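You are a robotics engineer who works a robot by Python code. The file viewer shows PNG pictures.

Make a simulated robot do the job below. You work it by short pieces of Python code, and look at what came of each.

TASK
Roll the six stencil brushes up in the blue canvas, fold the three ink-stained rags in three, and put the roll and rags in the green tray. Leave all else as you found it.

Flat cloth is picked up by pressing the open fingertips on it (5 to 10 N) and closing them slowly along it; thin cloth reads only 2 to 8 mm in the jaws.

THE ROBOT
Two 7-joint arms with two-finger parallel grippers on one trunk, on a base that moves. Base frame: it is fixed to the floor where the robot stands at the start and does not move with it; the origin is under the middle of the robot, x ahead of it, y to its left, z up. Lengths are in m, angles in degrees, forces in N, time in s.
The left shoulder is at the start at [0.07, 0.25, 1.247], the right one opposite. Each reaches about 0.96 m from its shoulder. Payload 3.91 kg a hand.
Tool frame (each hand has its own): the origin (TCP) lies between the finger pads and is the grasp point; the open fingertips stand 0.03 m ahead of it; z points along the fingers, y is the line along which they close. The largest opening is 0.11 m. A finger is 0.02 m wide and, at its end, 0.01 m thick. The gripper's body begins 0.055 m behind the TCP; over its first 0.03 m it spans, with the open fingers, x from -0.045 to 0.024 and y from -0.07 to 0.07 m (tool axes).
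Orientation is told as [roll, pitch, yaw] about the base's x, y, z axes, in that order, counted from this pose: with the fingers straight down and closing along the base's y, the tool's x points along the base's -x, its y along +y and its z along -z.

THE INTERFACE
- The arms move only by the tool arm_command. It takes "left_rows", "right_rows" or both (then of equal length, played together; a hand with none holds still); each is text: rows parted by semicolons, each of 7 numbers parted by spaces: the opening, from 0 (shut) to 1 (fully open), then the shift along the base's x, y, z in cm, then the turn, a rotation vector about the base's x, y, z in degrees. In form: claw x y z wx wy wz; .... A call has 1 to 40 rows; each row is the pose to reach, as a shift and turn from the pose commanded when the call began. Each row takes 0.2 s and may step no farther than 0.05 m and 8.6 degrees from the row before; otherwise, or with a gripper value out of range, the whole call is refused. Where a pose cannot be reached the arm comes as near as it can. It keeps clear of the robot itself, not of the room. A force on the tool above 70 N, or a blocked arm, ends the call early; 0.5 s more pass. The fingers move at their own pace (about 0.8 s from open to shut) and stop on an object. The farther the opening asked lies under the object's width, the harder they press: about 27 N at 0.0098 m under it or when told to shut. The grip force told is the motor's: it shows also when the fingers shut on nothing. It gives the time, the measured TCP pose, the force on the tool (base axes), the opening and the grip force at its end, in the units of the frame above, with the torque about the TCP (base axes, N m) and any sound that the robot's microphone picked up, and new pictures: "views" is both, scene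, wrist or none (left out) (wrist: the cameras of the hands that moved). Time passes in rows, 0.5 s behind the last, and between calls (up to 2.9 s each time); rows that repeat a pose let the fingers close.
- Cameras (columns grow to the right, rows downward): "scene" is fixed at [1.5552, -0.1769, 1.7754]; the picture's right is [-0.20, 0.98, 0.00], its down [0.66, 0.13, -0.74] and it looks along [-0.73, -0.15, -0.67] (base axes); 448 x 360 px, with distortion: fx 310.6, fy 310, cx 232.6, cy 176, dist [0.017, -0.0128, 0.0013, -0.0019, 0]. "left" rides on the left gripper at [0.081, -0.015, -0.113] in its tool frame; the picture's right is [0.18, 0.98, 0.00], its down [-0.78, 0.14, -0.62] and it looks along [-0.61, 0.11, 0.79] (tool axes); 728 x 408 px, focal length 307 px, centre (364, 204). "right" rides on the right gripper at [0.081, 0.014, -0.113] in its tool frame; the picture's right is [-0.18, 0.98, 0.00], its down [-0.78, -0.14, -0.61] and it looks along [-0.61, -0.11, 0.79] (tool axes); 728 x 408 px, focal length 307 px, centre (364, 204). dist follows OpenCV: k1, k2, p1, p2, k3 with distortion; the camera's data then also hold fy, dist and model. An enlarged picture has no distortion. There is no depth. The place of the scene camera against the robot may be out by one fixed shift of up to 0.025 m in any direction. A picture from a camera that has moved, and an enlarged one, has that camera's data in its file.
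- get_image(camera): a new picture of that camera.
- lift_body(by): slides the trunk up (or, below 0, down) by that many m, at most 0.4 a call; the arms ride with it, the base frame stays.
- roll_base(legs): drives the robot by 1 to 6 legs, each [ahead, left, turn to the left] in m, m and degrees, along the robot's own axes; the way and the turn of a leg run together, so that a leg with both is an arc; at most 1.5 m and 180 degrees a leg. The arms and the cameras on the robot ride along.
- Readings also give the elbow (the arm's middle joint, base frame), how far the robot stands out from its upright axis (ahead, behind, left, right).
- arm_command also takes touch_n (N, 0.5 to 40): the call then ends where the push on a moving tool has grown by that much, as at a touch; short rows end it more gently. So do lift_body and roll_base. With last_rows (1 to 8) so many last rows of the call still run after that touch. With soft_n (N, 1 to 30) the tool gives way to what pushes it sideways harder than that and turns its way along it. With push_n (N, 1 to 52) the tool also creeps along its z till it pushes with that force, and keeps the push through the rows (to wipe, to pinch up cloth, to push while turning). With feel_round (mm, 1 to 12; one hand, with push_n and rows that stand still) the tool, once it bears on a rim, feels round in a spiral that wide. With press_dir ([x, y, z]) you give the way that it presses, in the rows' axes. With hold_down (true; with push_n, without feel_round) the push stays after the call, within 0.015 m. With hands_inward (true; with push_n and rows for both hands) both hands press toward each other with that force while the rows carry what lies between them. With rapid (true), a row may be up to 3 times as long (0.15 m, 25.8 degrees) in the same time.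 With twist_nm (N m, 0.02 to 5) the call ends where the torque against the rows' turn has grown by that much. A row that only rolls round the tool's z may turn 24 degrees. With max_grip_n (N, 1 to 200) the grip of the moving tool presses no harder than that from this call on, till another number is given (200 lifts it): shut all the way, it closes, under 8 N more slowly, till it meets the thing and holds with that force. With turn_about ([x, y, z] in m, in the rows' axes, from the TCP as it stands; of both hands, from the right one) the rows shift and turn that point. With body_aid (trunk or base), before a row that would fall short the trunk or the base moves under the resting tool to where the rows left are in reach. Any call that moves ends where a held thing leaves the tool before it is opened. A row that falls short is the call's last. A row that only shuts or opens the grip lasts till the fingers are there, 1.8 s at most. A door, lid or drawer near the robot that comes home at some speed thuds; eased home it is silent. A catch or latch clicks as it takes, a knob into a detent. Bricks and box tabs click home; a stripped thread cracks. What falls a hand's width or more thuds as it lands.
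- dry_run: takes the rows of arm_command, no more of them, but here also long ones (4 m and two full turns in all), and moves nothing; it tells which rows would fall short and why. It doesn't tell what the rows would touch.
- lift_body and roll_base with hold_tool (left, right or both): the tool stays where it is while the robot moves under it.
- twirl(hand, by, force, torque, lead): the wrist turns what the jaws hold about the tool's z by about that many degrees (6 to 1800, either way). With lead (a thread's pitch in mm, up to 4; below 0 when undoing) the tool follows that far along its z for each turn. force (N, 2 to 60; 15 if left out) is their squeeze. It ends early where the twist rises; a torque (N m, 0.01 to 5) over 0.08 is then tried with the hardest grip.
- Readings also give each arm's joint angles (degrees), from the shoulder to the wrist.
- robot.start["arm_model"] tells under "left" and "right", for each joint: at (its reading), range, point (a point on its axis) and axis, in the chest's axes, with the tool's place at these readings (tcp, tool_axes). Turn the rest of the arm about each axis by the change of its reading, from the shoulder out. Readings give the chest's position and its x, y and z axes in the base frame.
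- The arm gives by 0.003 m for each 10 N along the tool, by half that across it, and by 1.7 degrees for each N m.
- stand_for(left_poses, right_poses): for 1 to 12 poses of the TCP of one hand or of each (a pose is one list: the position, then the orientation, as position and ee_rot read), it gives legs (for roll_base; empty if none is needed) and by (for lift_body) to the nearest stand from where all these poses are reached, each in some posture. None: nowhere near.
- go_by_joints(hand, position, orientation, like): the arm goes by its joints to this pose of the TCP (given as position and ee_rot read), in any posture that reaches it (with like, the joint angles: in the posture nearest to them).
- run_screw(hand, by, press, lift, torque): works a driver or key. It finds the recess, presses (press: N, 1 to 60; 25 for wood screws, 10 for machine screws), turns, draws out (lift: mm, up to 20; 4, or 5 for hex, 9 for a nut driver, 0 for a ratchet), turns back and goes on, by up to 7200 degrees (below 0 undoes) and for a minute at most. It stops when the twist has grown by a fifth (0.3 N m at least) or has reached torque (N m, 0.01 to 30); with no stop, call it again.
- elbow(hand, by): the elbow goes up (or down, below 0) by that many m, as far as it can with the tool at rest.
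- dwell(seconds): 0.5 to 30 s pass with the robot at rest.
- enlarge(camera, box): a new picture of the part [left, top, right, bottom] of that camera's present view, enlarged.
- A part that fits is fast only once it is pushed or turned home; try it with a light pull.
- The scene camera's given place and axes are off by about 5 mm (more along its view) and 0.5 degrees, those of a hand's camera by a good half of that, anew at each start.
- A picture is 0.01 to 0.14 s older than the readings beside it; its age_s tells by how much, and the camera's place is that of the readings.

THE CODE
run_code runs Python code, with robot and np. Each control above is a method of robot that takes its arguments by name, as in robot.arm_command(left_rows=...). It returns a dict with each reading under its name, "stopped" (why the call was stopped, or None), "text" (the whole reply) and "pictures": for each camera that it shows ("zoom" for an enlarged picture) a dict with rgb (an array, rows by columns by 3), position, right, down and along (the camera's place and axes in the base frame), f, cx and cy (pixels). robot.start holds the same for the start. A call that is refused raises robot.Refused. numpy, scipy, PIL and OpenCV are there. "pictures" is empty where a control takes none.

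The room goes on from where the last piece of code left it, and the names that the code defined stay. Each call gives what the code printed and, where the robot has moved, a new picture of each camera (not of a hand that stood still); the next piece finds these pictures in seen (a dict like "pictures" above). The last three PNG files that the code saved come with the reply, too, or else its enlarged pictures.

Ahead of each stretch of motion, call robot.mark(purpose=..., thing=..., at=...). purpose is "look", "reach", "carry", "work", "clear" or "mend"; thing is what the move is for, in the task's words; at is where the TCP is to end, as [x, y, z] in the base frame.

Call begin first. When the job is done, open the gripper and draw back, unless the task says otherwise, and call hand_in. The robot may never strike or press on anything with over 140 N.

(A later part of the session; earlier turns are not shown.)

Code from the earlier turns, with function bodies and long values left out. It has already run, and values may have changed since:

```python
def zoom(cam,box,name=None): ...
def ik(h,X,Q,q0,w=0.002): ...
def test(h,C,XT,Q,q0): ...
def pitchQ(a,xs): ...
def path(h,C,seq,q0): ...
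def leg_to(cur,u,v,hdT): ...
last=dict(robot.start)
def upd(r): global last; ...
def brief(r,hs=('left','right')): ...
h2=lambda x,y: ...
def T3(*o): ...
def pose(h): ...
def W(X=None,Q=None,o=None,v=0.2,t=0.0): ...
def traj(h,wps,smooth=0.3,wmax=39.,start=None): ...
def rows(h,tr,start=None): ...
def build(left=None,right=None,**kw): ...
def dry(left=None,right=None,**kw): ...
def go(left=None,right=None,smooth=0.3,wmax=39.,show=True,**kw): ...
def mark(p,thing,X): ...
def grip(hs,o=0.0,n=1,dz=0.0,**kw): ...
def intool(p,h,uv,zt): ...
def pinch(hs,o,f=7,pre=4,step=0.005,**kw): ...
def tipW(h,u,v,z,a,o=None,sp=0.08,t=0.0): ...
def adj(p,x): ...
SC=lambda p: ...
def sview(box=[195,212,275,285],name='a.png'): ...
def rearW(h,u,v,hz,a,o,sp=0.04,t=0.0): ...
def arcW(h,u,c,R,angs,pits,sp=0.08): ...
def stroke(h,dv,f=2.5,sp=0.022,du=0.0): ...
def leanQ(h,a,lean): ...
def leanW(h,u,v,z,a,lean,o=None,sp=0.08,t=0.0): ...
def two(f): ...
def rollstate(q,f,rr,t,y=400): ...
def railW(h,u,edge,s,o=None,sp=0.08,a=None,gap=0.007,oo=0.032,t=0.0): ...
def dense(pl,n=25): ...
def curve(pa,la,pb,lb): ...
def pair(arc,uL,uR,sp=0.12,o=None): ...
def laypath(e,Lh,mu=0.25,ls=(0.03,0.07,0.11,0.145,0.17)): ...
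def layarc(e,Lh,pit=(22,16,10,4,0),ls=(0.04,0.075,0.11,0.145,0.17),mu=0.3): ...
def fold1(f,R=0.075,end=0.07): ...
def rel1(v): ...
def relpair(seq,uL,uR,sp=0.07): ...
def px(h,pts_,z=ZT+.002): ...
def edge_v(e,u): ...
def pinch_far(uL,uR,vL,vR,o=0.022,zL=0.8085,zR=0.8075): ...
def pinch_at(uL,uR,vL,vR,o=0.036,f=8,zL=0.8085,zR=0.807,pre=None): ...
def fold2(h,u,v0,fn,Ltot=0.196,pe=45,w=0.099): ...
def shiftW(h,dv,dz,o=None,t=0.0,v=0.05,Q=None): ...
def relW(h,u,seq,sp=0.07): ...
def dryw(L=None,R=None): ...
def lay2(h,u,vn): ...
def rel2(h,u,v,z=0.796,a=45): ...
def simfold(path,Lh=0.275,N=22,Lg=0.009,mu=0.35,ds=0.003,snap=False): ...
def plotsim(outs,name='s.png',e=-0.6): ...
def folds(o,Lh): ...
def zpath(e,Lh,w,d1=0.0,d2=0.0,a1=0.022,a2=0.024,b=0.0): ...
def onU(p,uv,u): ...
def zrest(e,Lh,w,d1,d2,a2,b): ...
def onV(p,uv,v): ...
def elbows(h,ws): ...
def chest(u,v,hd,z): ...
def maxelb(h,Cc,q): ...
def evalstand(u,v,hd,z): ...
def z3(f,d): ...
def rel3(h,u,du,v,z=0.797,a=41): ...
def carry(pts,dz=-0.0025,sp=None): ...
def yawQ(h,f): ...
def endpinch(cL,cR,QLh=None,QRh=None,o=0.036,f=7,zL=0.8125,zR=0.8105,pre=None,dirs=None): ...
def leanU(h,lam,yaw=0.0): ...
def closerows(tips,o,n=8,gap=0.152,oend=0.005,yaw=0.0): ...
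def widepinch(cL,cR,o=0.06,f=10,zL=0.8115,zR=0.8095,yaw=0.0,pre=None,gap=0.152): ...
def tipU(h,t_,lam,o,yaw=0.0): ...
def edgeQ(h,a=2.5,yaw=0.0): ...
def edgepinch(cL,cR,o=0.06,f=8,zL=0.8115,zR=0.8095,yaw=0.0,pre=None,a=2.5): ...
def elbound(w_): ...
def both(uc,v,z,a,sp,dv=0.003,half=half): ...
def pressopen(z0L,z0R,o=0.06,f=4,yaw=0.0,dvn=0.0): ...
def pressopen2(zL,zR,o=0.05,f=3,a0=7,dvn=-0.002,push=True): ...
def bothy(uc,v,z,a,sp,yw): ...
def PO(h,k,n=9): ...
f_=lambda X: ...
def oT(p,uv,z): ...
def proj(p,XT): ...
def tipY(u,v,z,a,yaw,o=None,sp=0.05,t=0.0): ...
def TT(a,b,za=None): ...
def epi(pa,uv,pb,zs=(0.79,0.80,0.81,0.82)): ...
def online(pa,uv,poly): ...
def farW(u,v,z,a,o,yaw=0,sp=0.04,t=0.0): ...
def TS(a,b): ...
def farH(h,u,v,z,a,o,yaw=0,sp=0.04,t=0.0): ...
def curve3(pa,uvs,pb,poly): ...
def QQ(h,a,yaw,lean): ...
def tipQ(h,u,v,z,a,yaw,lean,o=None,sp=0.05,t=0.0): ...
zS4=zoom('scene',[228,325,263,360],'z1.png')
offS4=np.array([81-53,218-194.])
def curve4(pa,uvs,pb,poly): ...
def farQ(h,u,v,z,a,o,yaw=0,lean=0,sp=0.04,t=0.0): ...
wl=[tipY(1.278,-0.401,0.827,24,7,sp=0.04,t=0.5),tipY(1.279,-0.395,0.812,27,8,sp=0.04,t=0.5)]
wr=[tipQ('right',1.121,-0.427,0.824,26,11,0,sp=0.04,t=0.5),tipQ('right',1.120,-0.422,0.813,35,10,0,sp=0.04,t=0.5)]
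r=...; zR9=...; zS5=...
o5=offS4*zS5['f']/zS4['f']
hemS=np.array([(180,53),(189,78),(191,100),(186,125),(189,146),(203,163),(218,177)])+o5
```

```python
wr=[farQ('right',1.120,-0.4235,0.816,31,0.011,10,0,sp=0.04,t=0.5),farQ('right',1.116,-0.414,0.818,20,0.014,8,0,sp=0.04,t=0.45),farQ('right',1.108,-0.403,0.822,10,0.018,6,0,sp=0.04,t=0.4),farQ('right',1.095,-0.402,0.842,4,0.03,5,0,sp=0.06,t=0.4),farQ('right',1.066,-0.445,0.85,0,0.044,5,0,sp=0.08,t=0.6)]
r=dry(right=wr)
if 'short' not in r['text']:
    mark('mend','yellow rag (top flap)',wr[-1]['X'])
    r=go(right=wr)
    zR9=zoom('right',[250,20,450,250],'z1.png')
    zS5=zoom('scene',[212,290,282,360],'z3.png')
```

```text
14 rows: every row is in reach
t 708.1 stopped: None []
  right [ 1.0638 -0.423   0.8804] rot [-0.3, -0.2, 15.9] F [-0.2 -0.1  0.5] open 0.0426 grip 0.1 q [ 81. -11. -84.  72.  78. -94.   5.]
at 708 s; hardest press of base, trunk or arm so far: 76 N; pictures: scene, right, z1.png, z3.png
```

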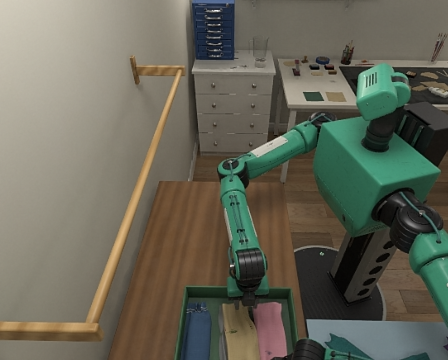

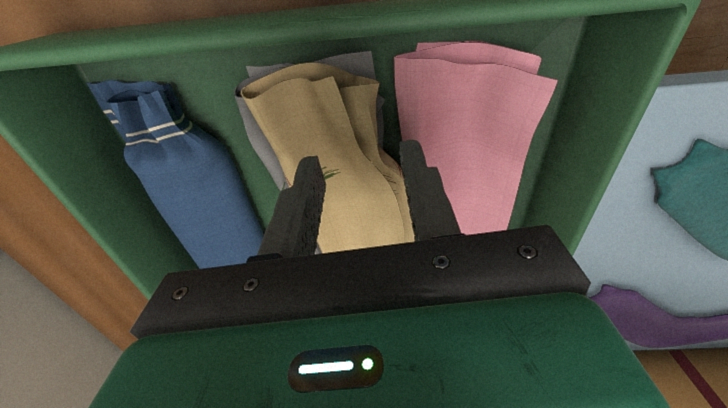

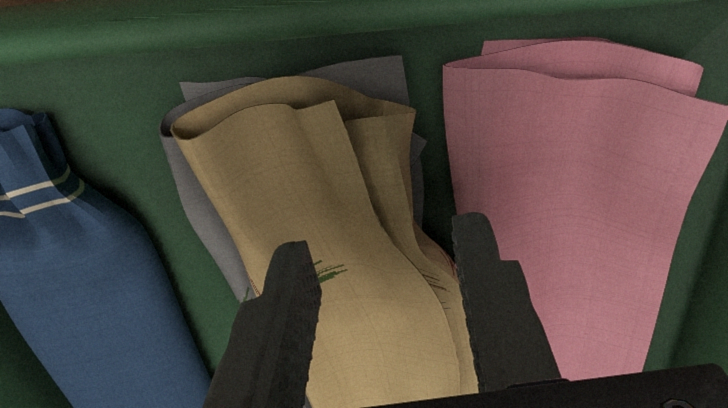

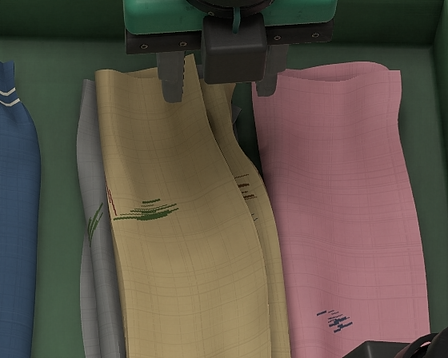

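```python
wl=[farQ('left',1.279,-0.396,0.815,24,0.011,8,0,sp=0.04,t=0.5),farQ('left',1.278,-0.387,0.8165,16,0.014,7,0,sp=0.04,t=0.45),farQ('left',1.276,-0.375,0.820,8,0.018,5,0,sp=0.04,t=0.4),farQ('left',1.272,-0.374,0.84,3,0.03,3,0,sp=0.06,t=0.4),farQ('left',1.258,-0.43,0.868,0,0.05,3,0,sp=0.09,t=0.6)]
print([elbound(w_) for w_ in wl])
r=dry(left=wl)
if 'short' not in r['text'] and max(elbound(w_)[1] for w_ in wl)<1.913:
    mark('clear','yellow rag',wl[-1]['X'])
    r=go(left=wl)
    zA=zoom('left',[260,20,460,250],'z1.png')
    zR9=zoom('right',[250,20,450,250],'z2.png')
    zS5=zoom('scene',[212,290,282,360],'z3.png')
```

```text
[(array([1.362, 0.051, 1.071]), np.float64(1.896), array([ 1.274, -0.104,  1.326])), (array([1.363, 0.035, 1.073]), np.float64(1.896), array([ 1.27 , -0.107,  1.329])), (array([1.363, 0.021, 1.078]), np.float64(1.896), array([ 1.268, -0.111,  1.331])), (array([1.364, 0.01 , 1.089]), np.float64(1.9), array([ 1.261, -0.108,  1.341])), (array([ 1.358, -0.049,  1.107]), np.float64(1.892), array([ 1.25 , -0.133,  1.339]))]
14 rows: every row is in reach
t 712.1 stopped: None []
  left [ 1.2561 -0.4054  0.8974] rot [0.2, -0.1, -166.4] F [ 0.7 -0.  -0.3] open 0.0483 grip 0.1 q [ 91.  65. -93. 102.  89. -87. -68.]
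at 712 s; hardest press of base, trunk or arm so far: 76 N; pictures: scene, left, z1.png, z2.png, z3.png
```

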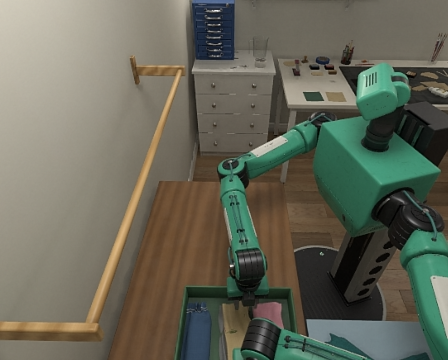

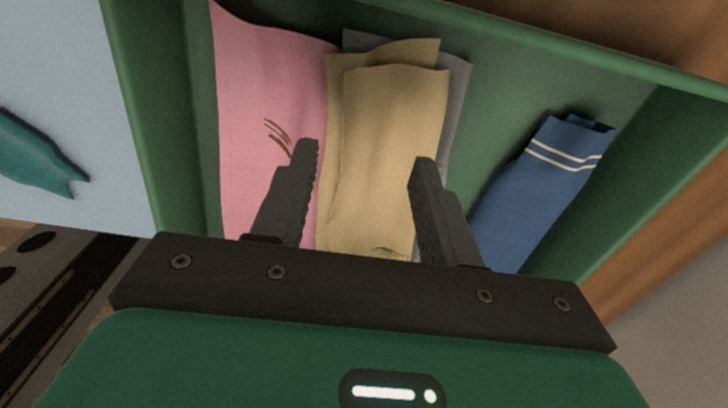

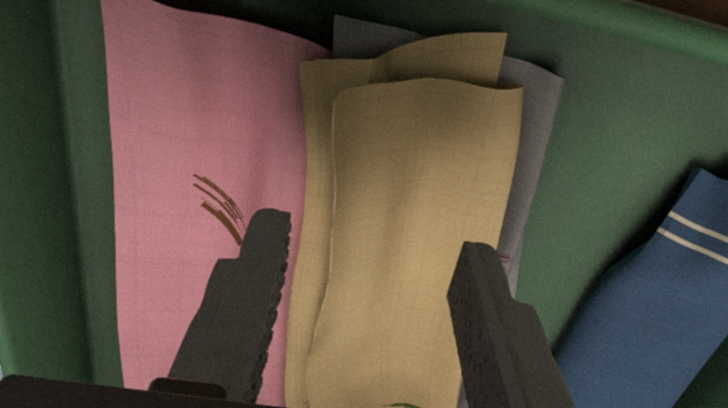

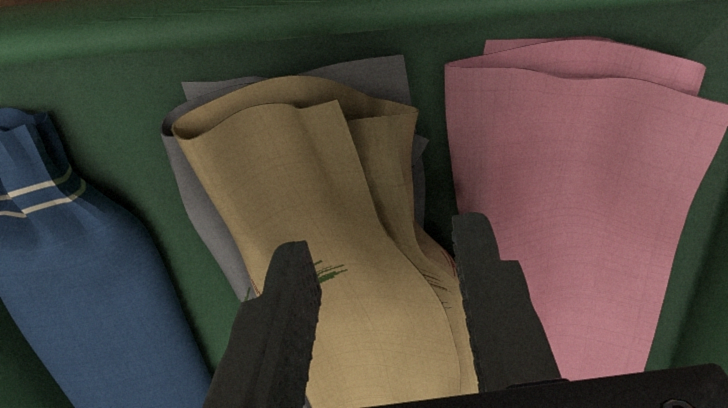

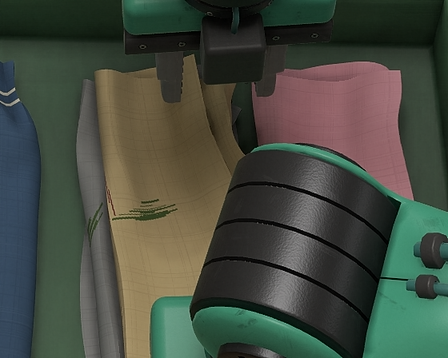

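```python
zA1=zoom('left',[305,35,405,135],'z1.png')
zA2=zoom('left',[305,130,425,260],'z2.png')
zR11=zoom('right',[300,50,400,150],'z3.png')
for uv in [(300,62),(333,100),(345,88),(523,88),(335,200),(310,350),(288,350)]:
    print(uv,[oT(zA,uv,z).tolist() for z in (0.80,0.81,0.82)])
```

```text
(300, 62) [[1.2872, -0.3731, 0.8], [1.2896, -0.3738, 0.81], [1.2919, -0.3744, 0.82]]
(333, 100) [[1.2771, -0.3869, 0.8], [1.28, -0.3869, 0.81], [1.2828, -0.3869, 0.82]]
(345, 88) [[1.2822, -0.3904, 0.8], [1.2848, -0.3902, 0.81], [1.2874, -0.39, 0.82]]
(523, 88) [[1.2968, -0.4538, 0.8], [1.2987, -0.4506, 0.81], [1.3006, -0.4474, 0.82]]
(335, 200) [[1.2382, -0.395, 0.8], [1.2429, -0.3946, 0.81], [1.2476, -0.3942, 0.82]]
(310, 350) [[1.155, -0.3978, 0.8], [1.1637, -0.3972, 0.81], [1.1723, -0.3967, 0.82]]
(288, 350) [[1.1526, -0.3869, 0.8], [1.1613, -0.3869, 0.81], [1.1701, -0.3869, 0.82]]
at 712 s; hardest press of base, trunk or arm so far: 76 N; pictures: z1.png, z2.png, z3.png
```

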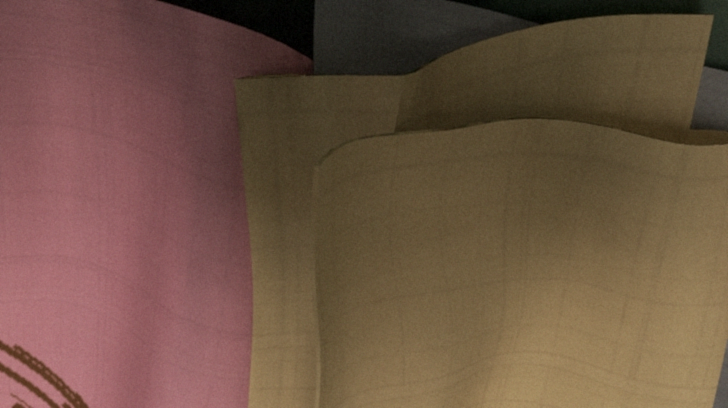

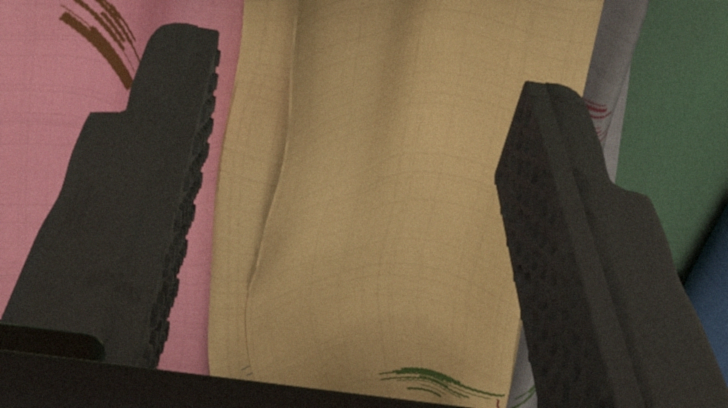

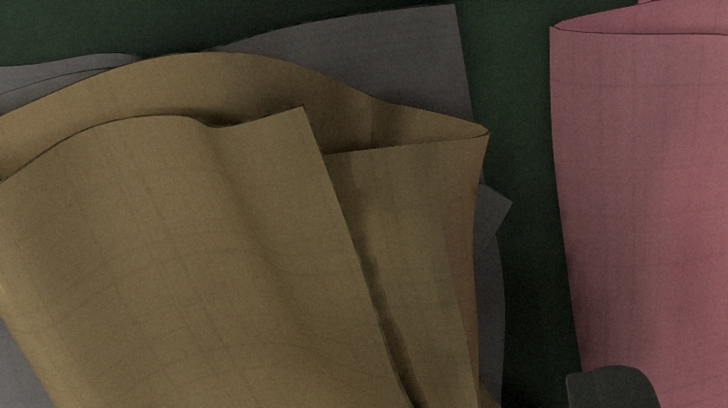

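```python
wl=[W([1.21,-0.405,0.94],edgeQ('left',0,0),0.07,v=0.15),W([1.08,-0.39,0.97],None,0.08,v=0.2),W([0.93,-0.38,0.975],None,0.08,v=0.2)]
wr=[W([1.02,-0.42,0.935],edgeQ('right',0,0),0.07,v=0.16),W([0.87,-0.42,0.97],None,0.08,v=0.22),W([0.69,-0.42,0.975],None,0.08,v=0.23)]
eb=[elbound(dict(w_,Q=edgeQ('left',0,0))) for w_ in wl];print(eb)
r=dry(left=wl,right=wr)
if 'short' not in r['text'] and max(e[1] for e in eb)<1.913:
    mark('clear','green tray',wl[-1]['X'])
    r=go(left=wl,right=wr)
    sview([165,270,305,360])
```

```text
[(array([ 1.354, -0.064,  1.13 ]), np.float64(1.903), array([ 1.234, -0.12 ,  1.366])), (array([ 1.333, -0.12 ,  1.165]), np.float64(1.905), array([ 1.204, -0.128,  1.39 ])), (array([ 1.264, -0.224,  1.198]), np.float64(1.874), array([ 1.142, -0.186,  1.399]))]
12 rows: every row is in reach
t 715.7 stopped: None []
  left [ 0.9305 -0.3792  0.975 ] rot [-0.1, 0.3, -169.1] F [ 0.6 -0.3  0.1] open 0.0806 grip 0.1 q [ 99.  35. -90. 122.  99. -91. -20.]
  right [ 0.6906 -0.4201  0.9743] rot [0.3, -0.1, 10.9] F [-0.3  0.2  0.3] open 0.0806 grip 0.1 q [ 88.  43. -78. 131.  97. -99.  16.]
at 716 s; hardest press of base, trunk or arm so far: 76 N; pictures: scene, right, left, a.png
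```

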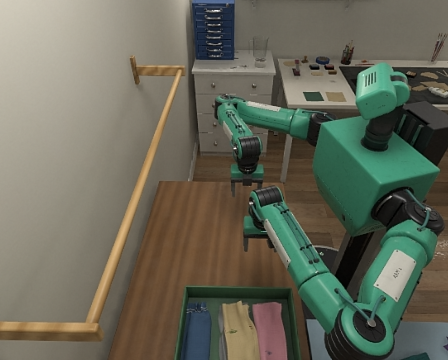

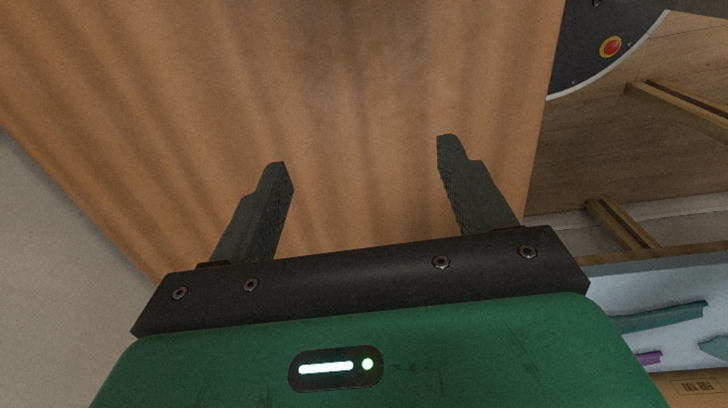

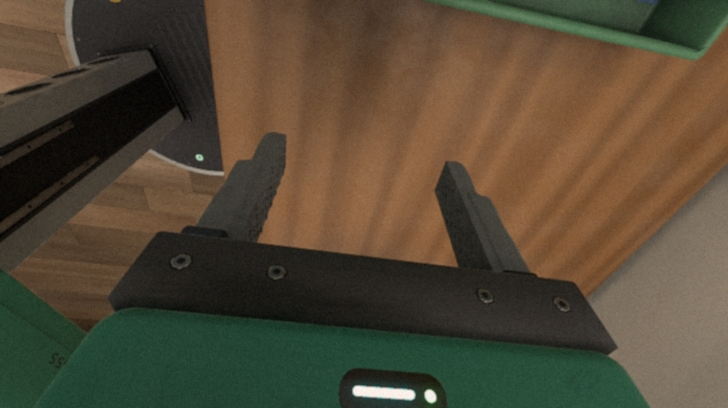

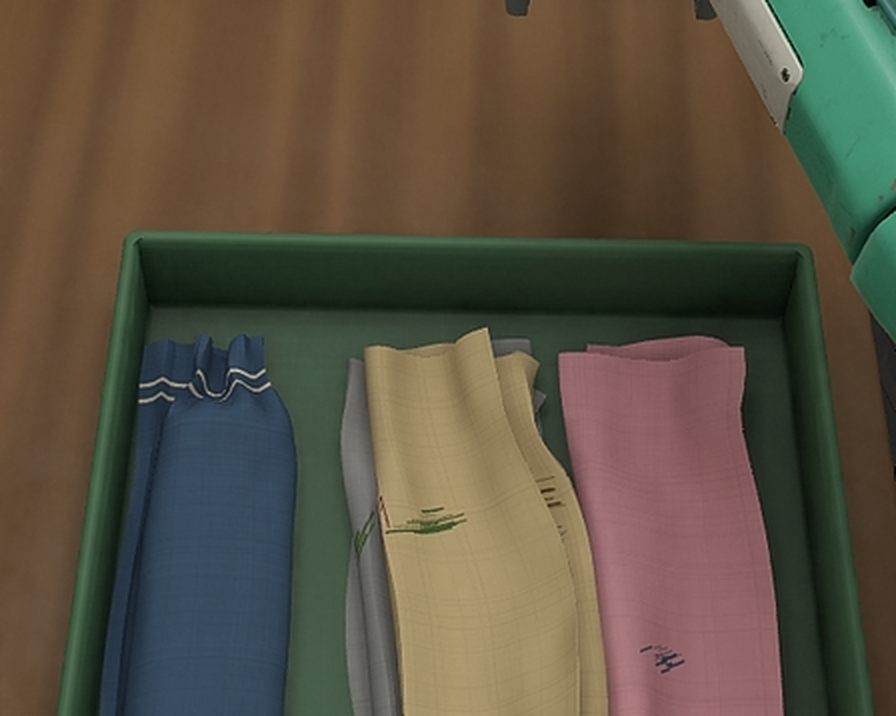

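```python
r=robot.dwell(seconds=4)
print(r['text'][-400:])
sview([175,285,305,360])
```

```text
3.0, -77.7, 130.7, 96.5, -99.1, 15.8]
right_elbow: [0.4199, -0.4261, 1.105]
trunk travel left (down, up): [-0.543, 0.397]
robot x, y, heading: [0.6864, 0.1479, -61.5]
stands out: [0.51, 0.29, 0.53, 0.58]
chest position: [0.6888, 0.1434, 1.1082]
chest axes: [[0.4784, -0.8781, -0.0037], [0.8781, 0.4784, 0.0002], [0.0016, -0.0034, 1.0]]
hardest press of base, trunk or arm so far: 76 N
stops so far: 2
at 720 s; hardest press of base, trunk or arm so far: 76 N; pictures: scene, a.png
```

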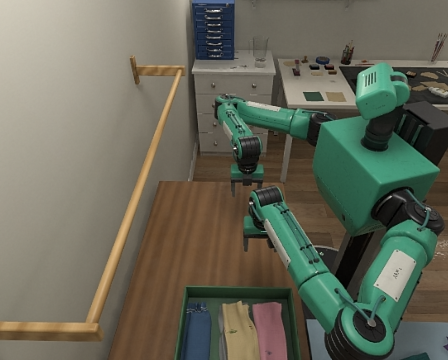

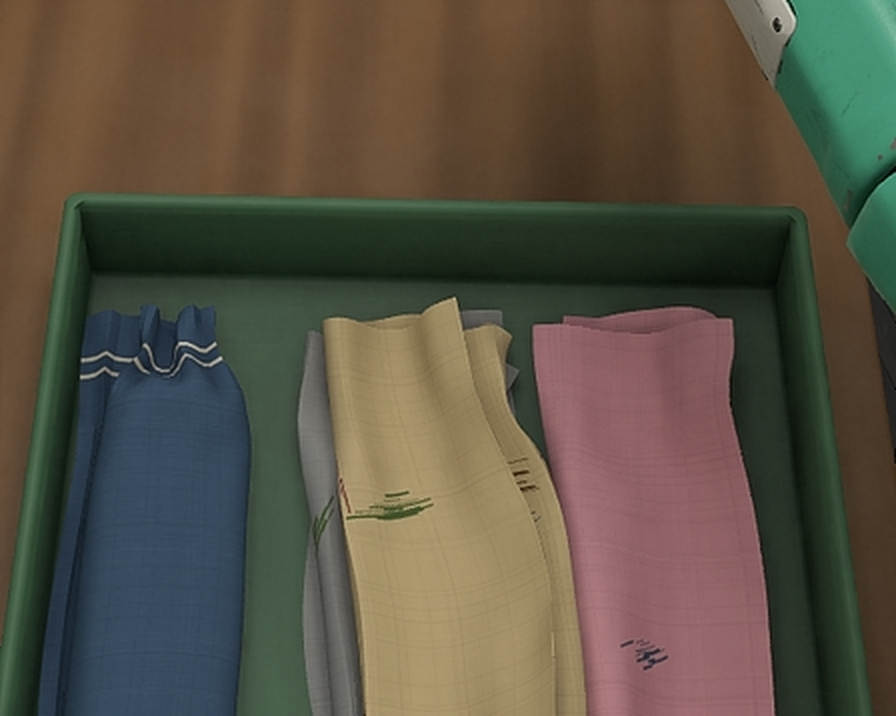

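Request:
hand_in()

```text
Handed in.
```

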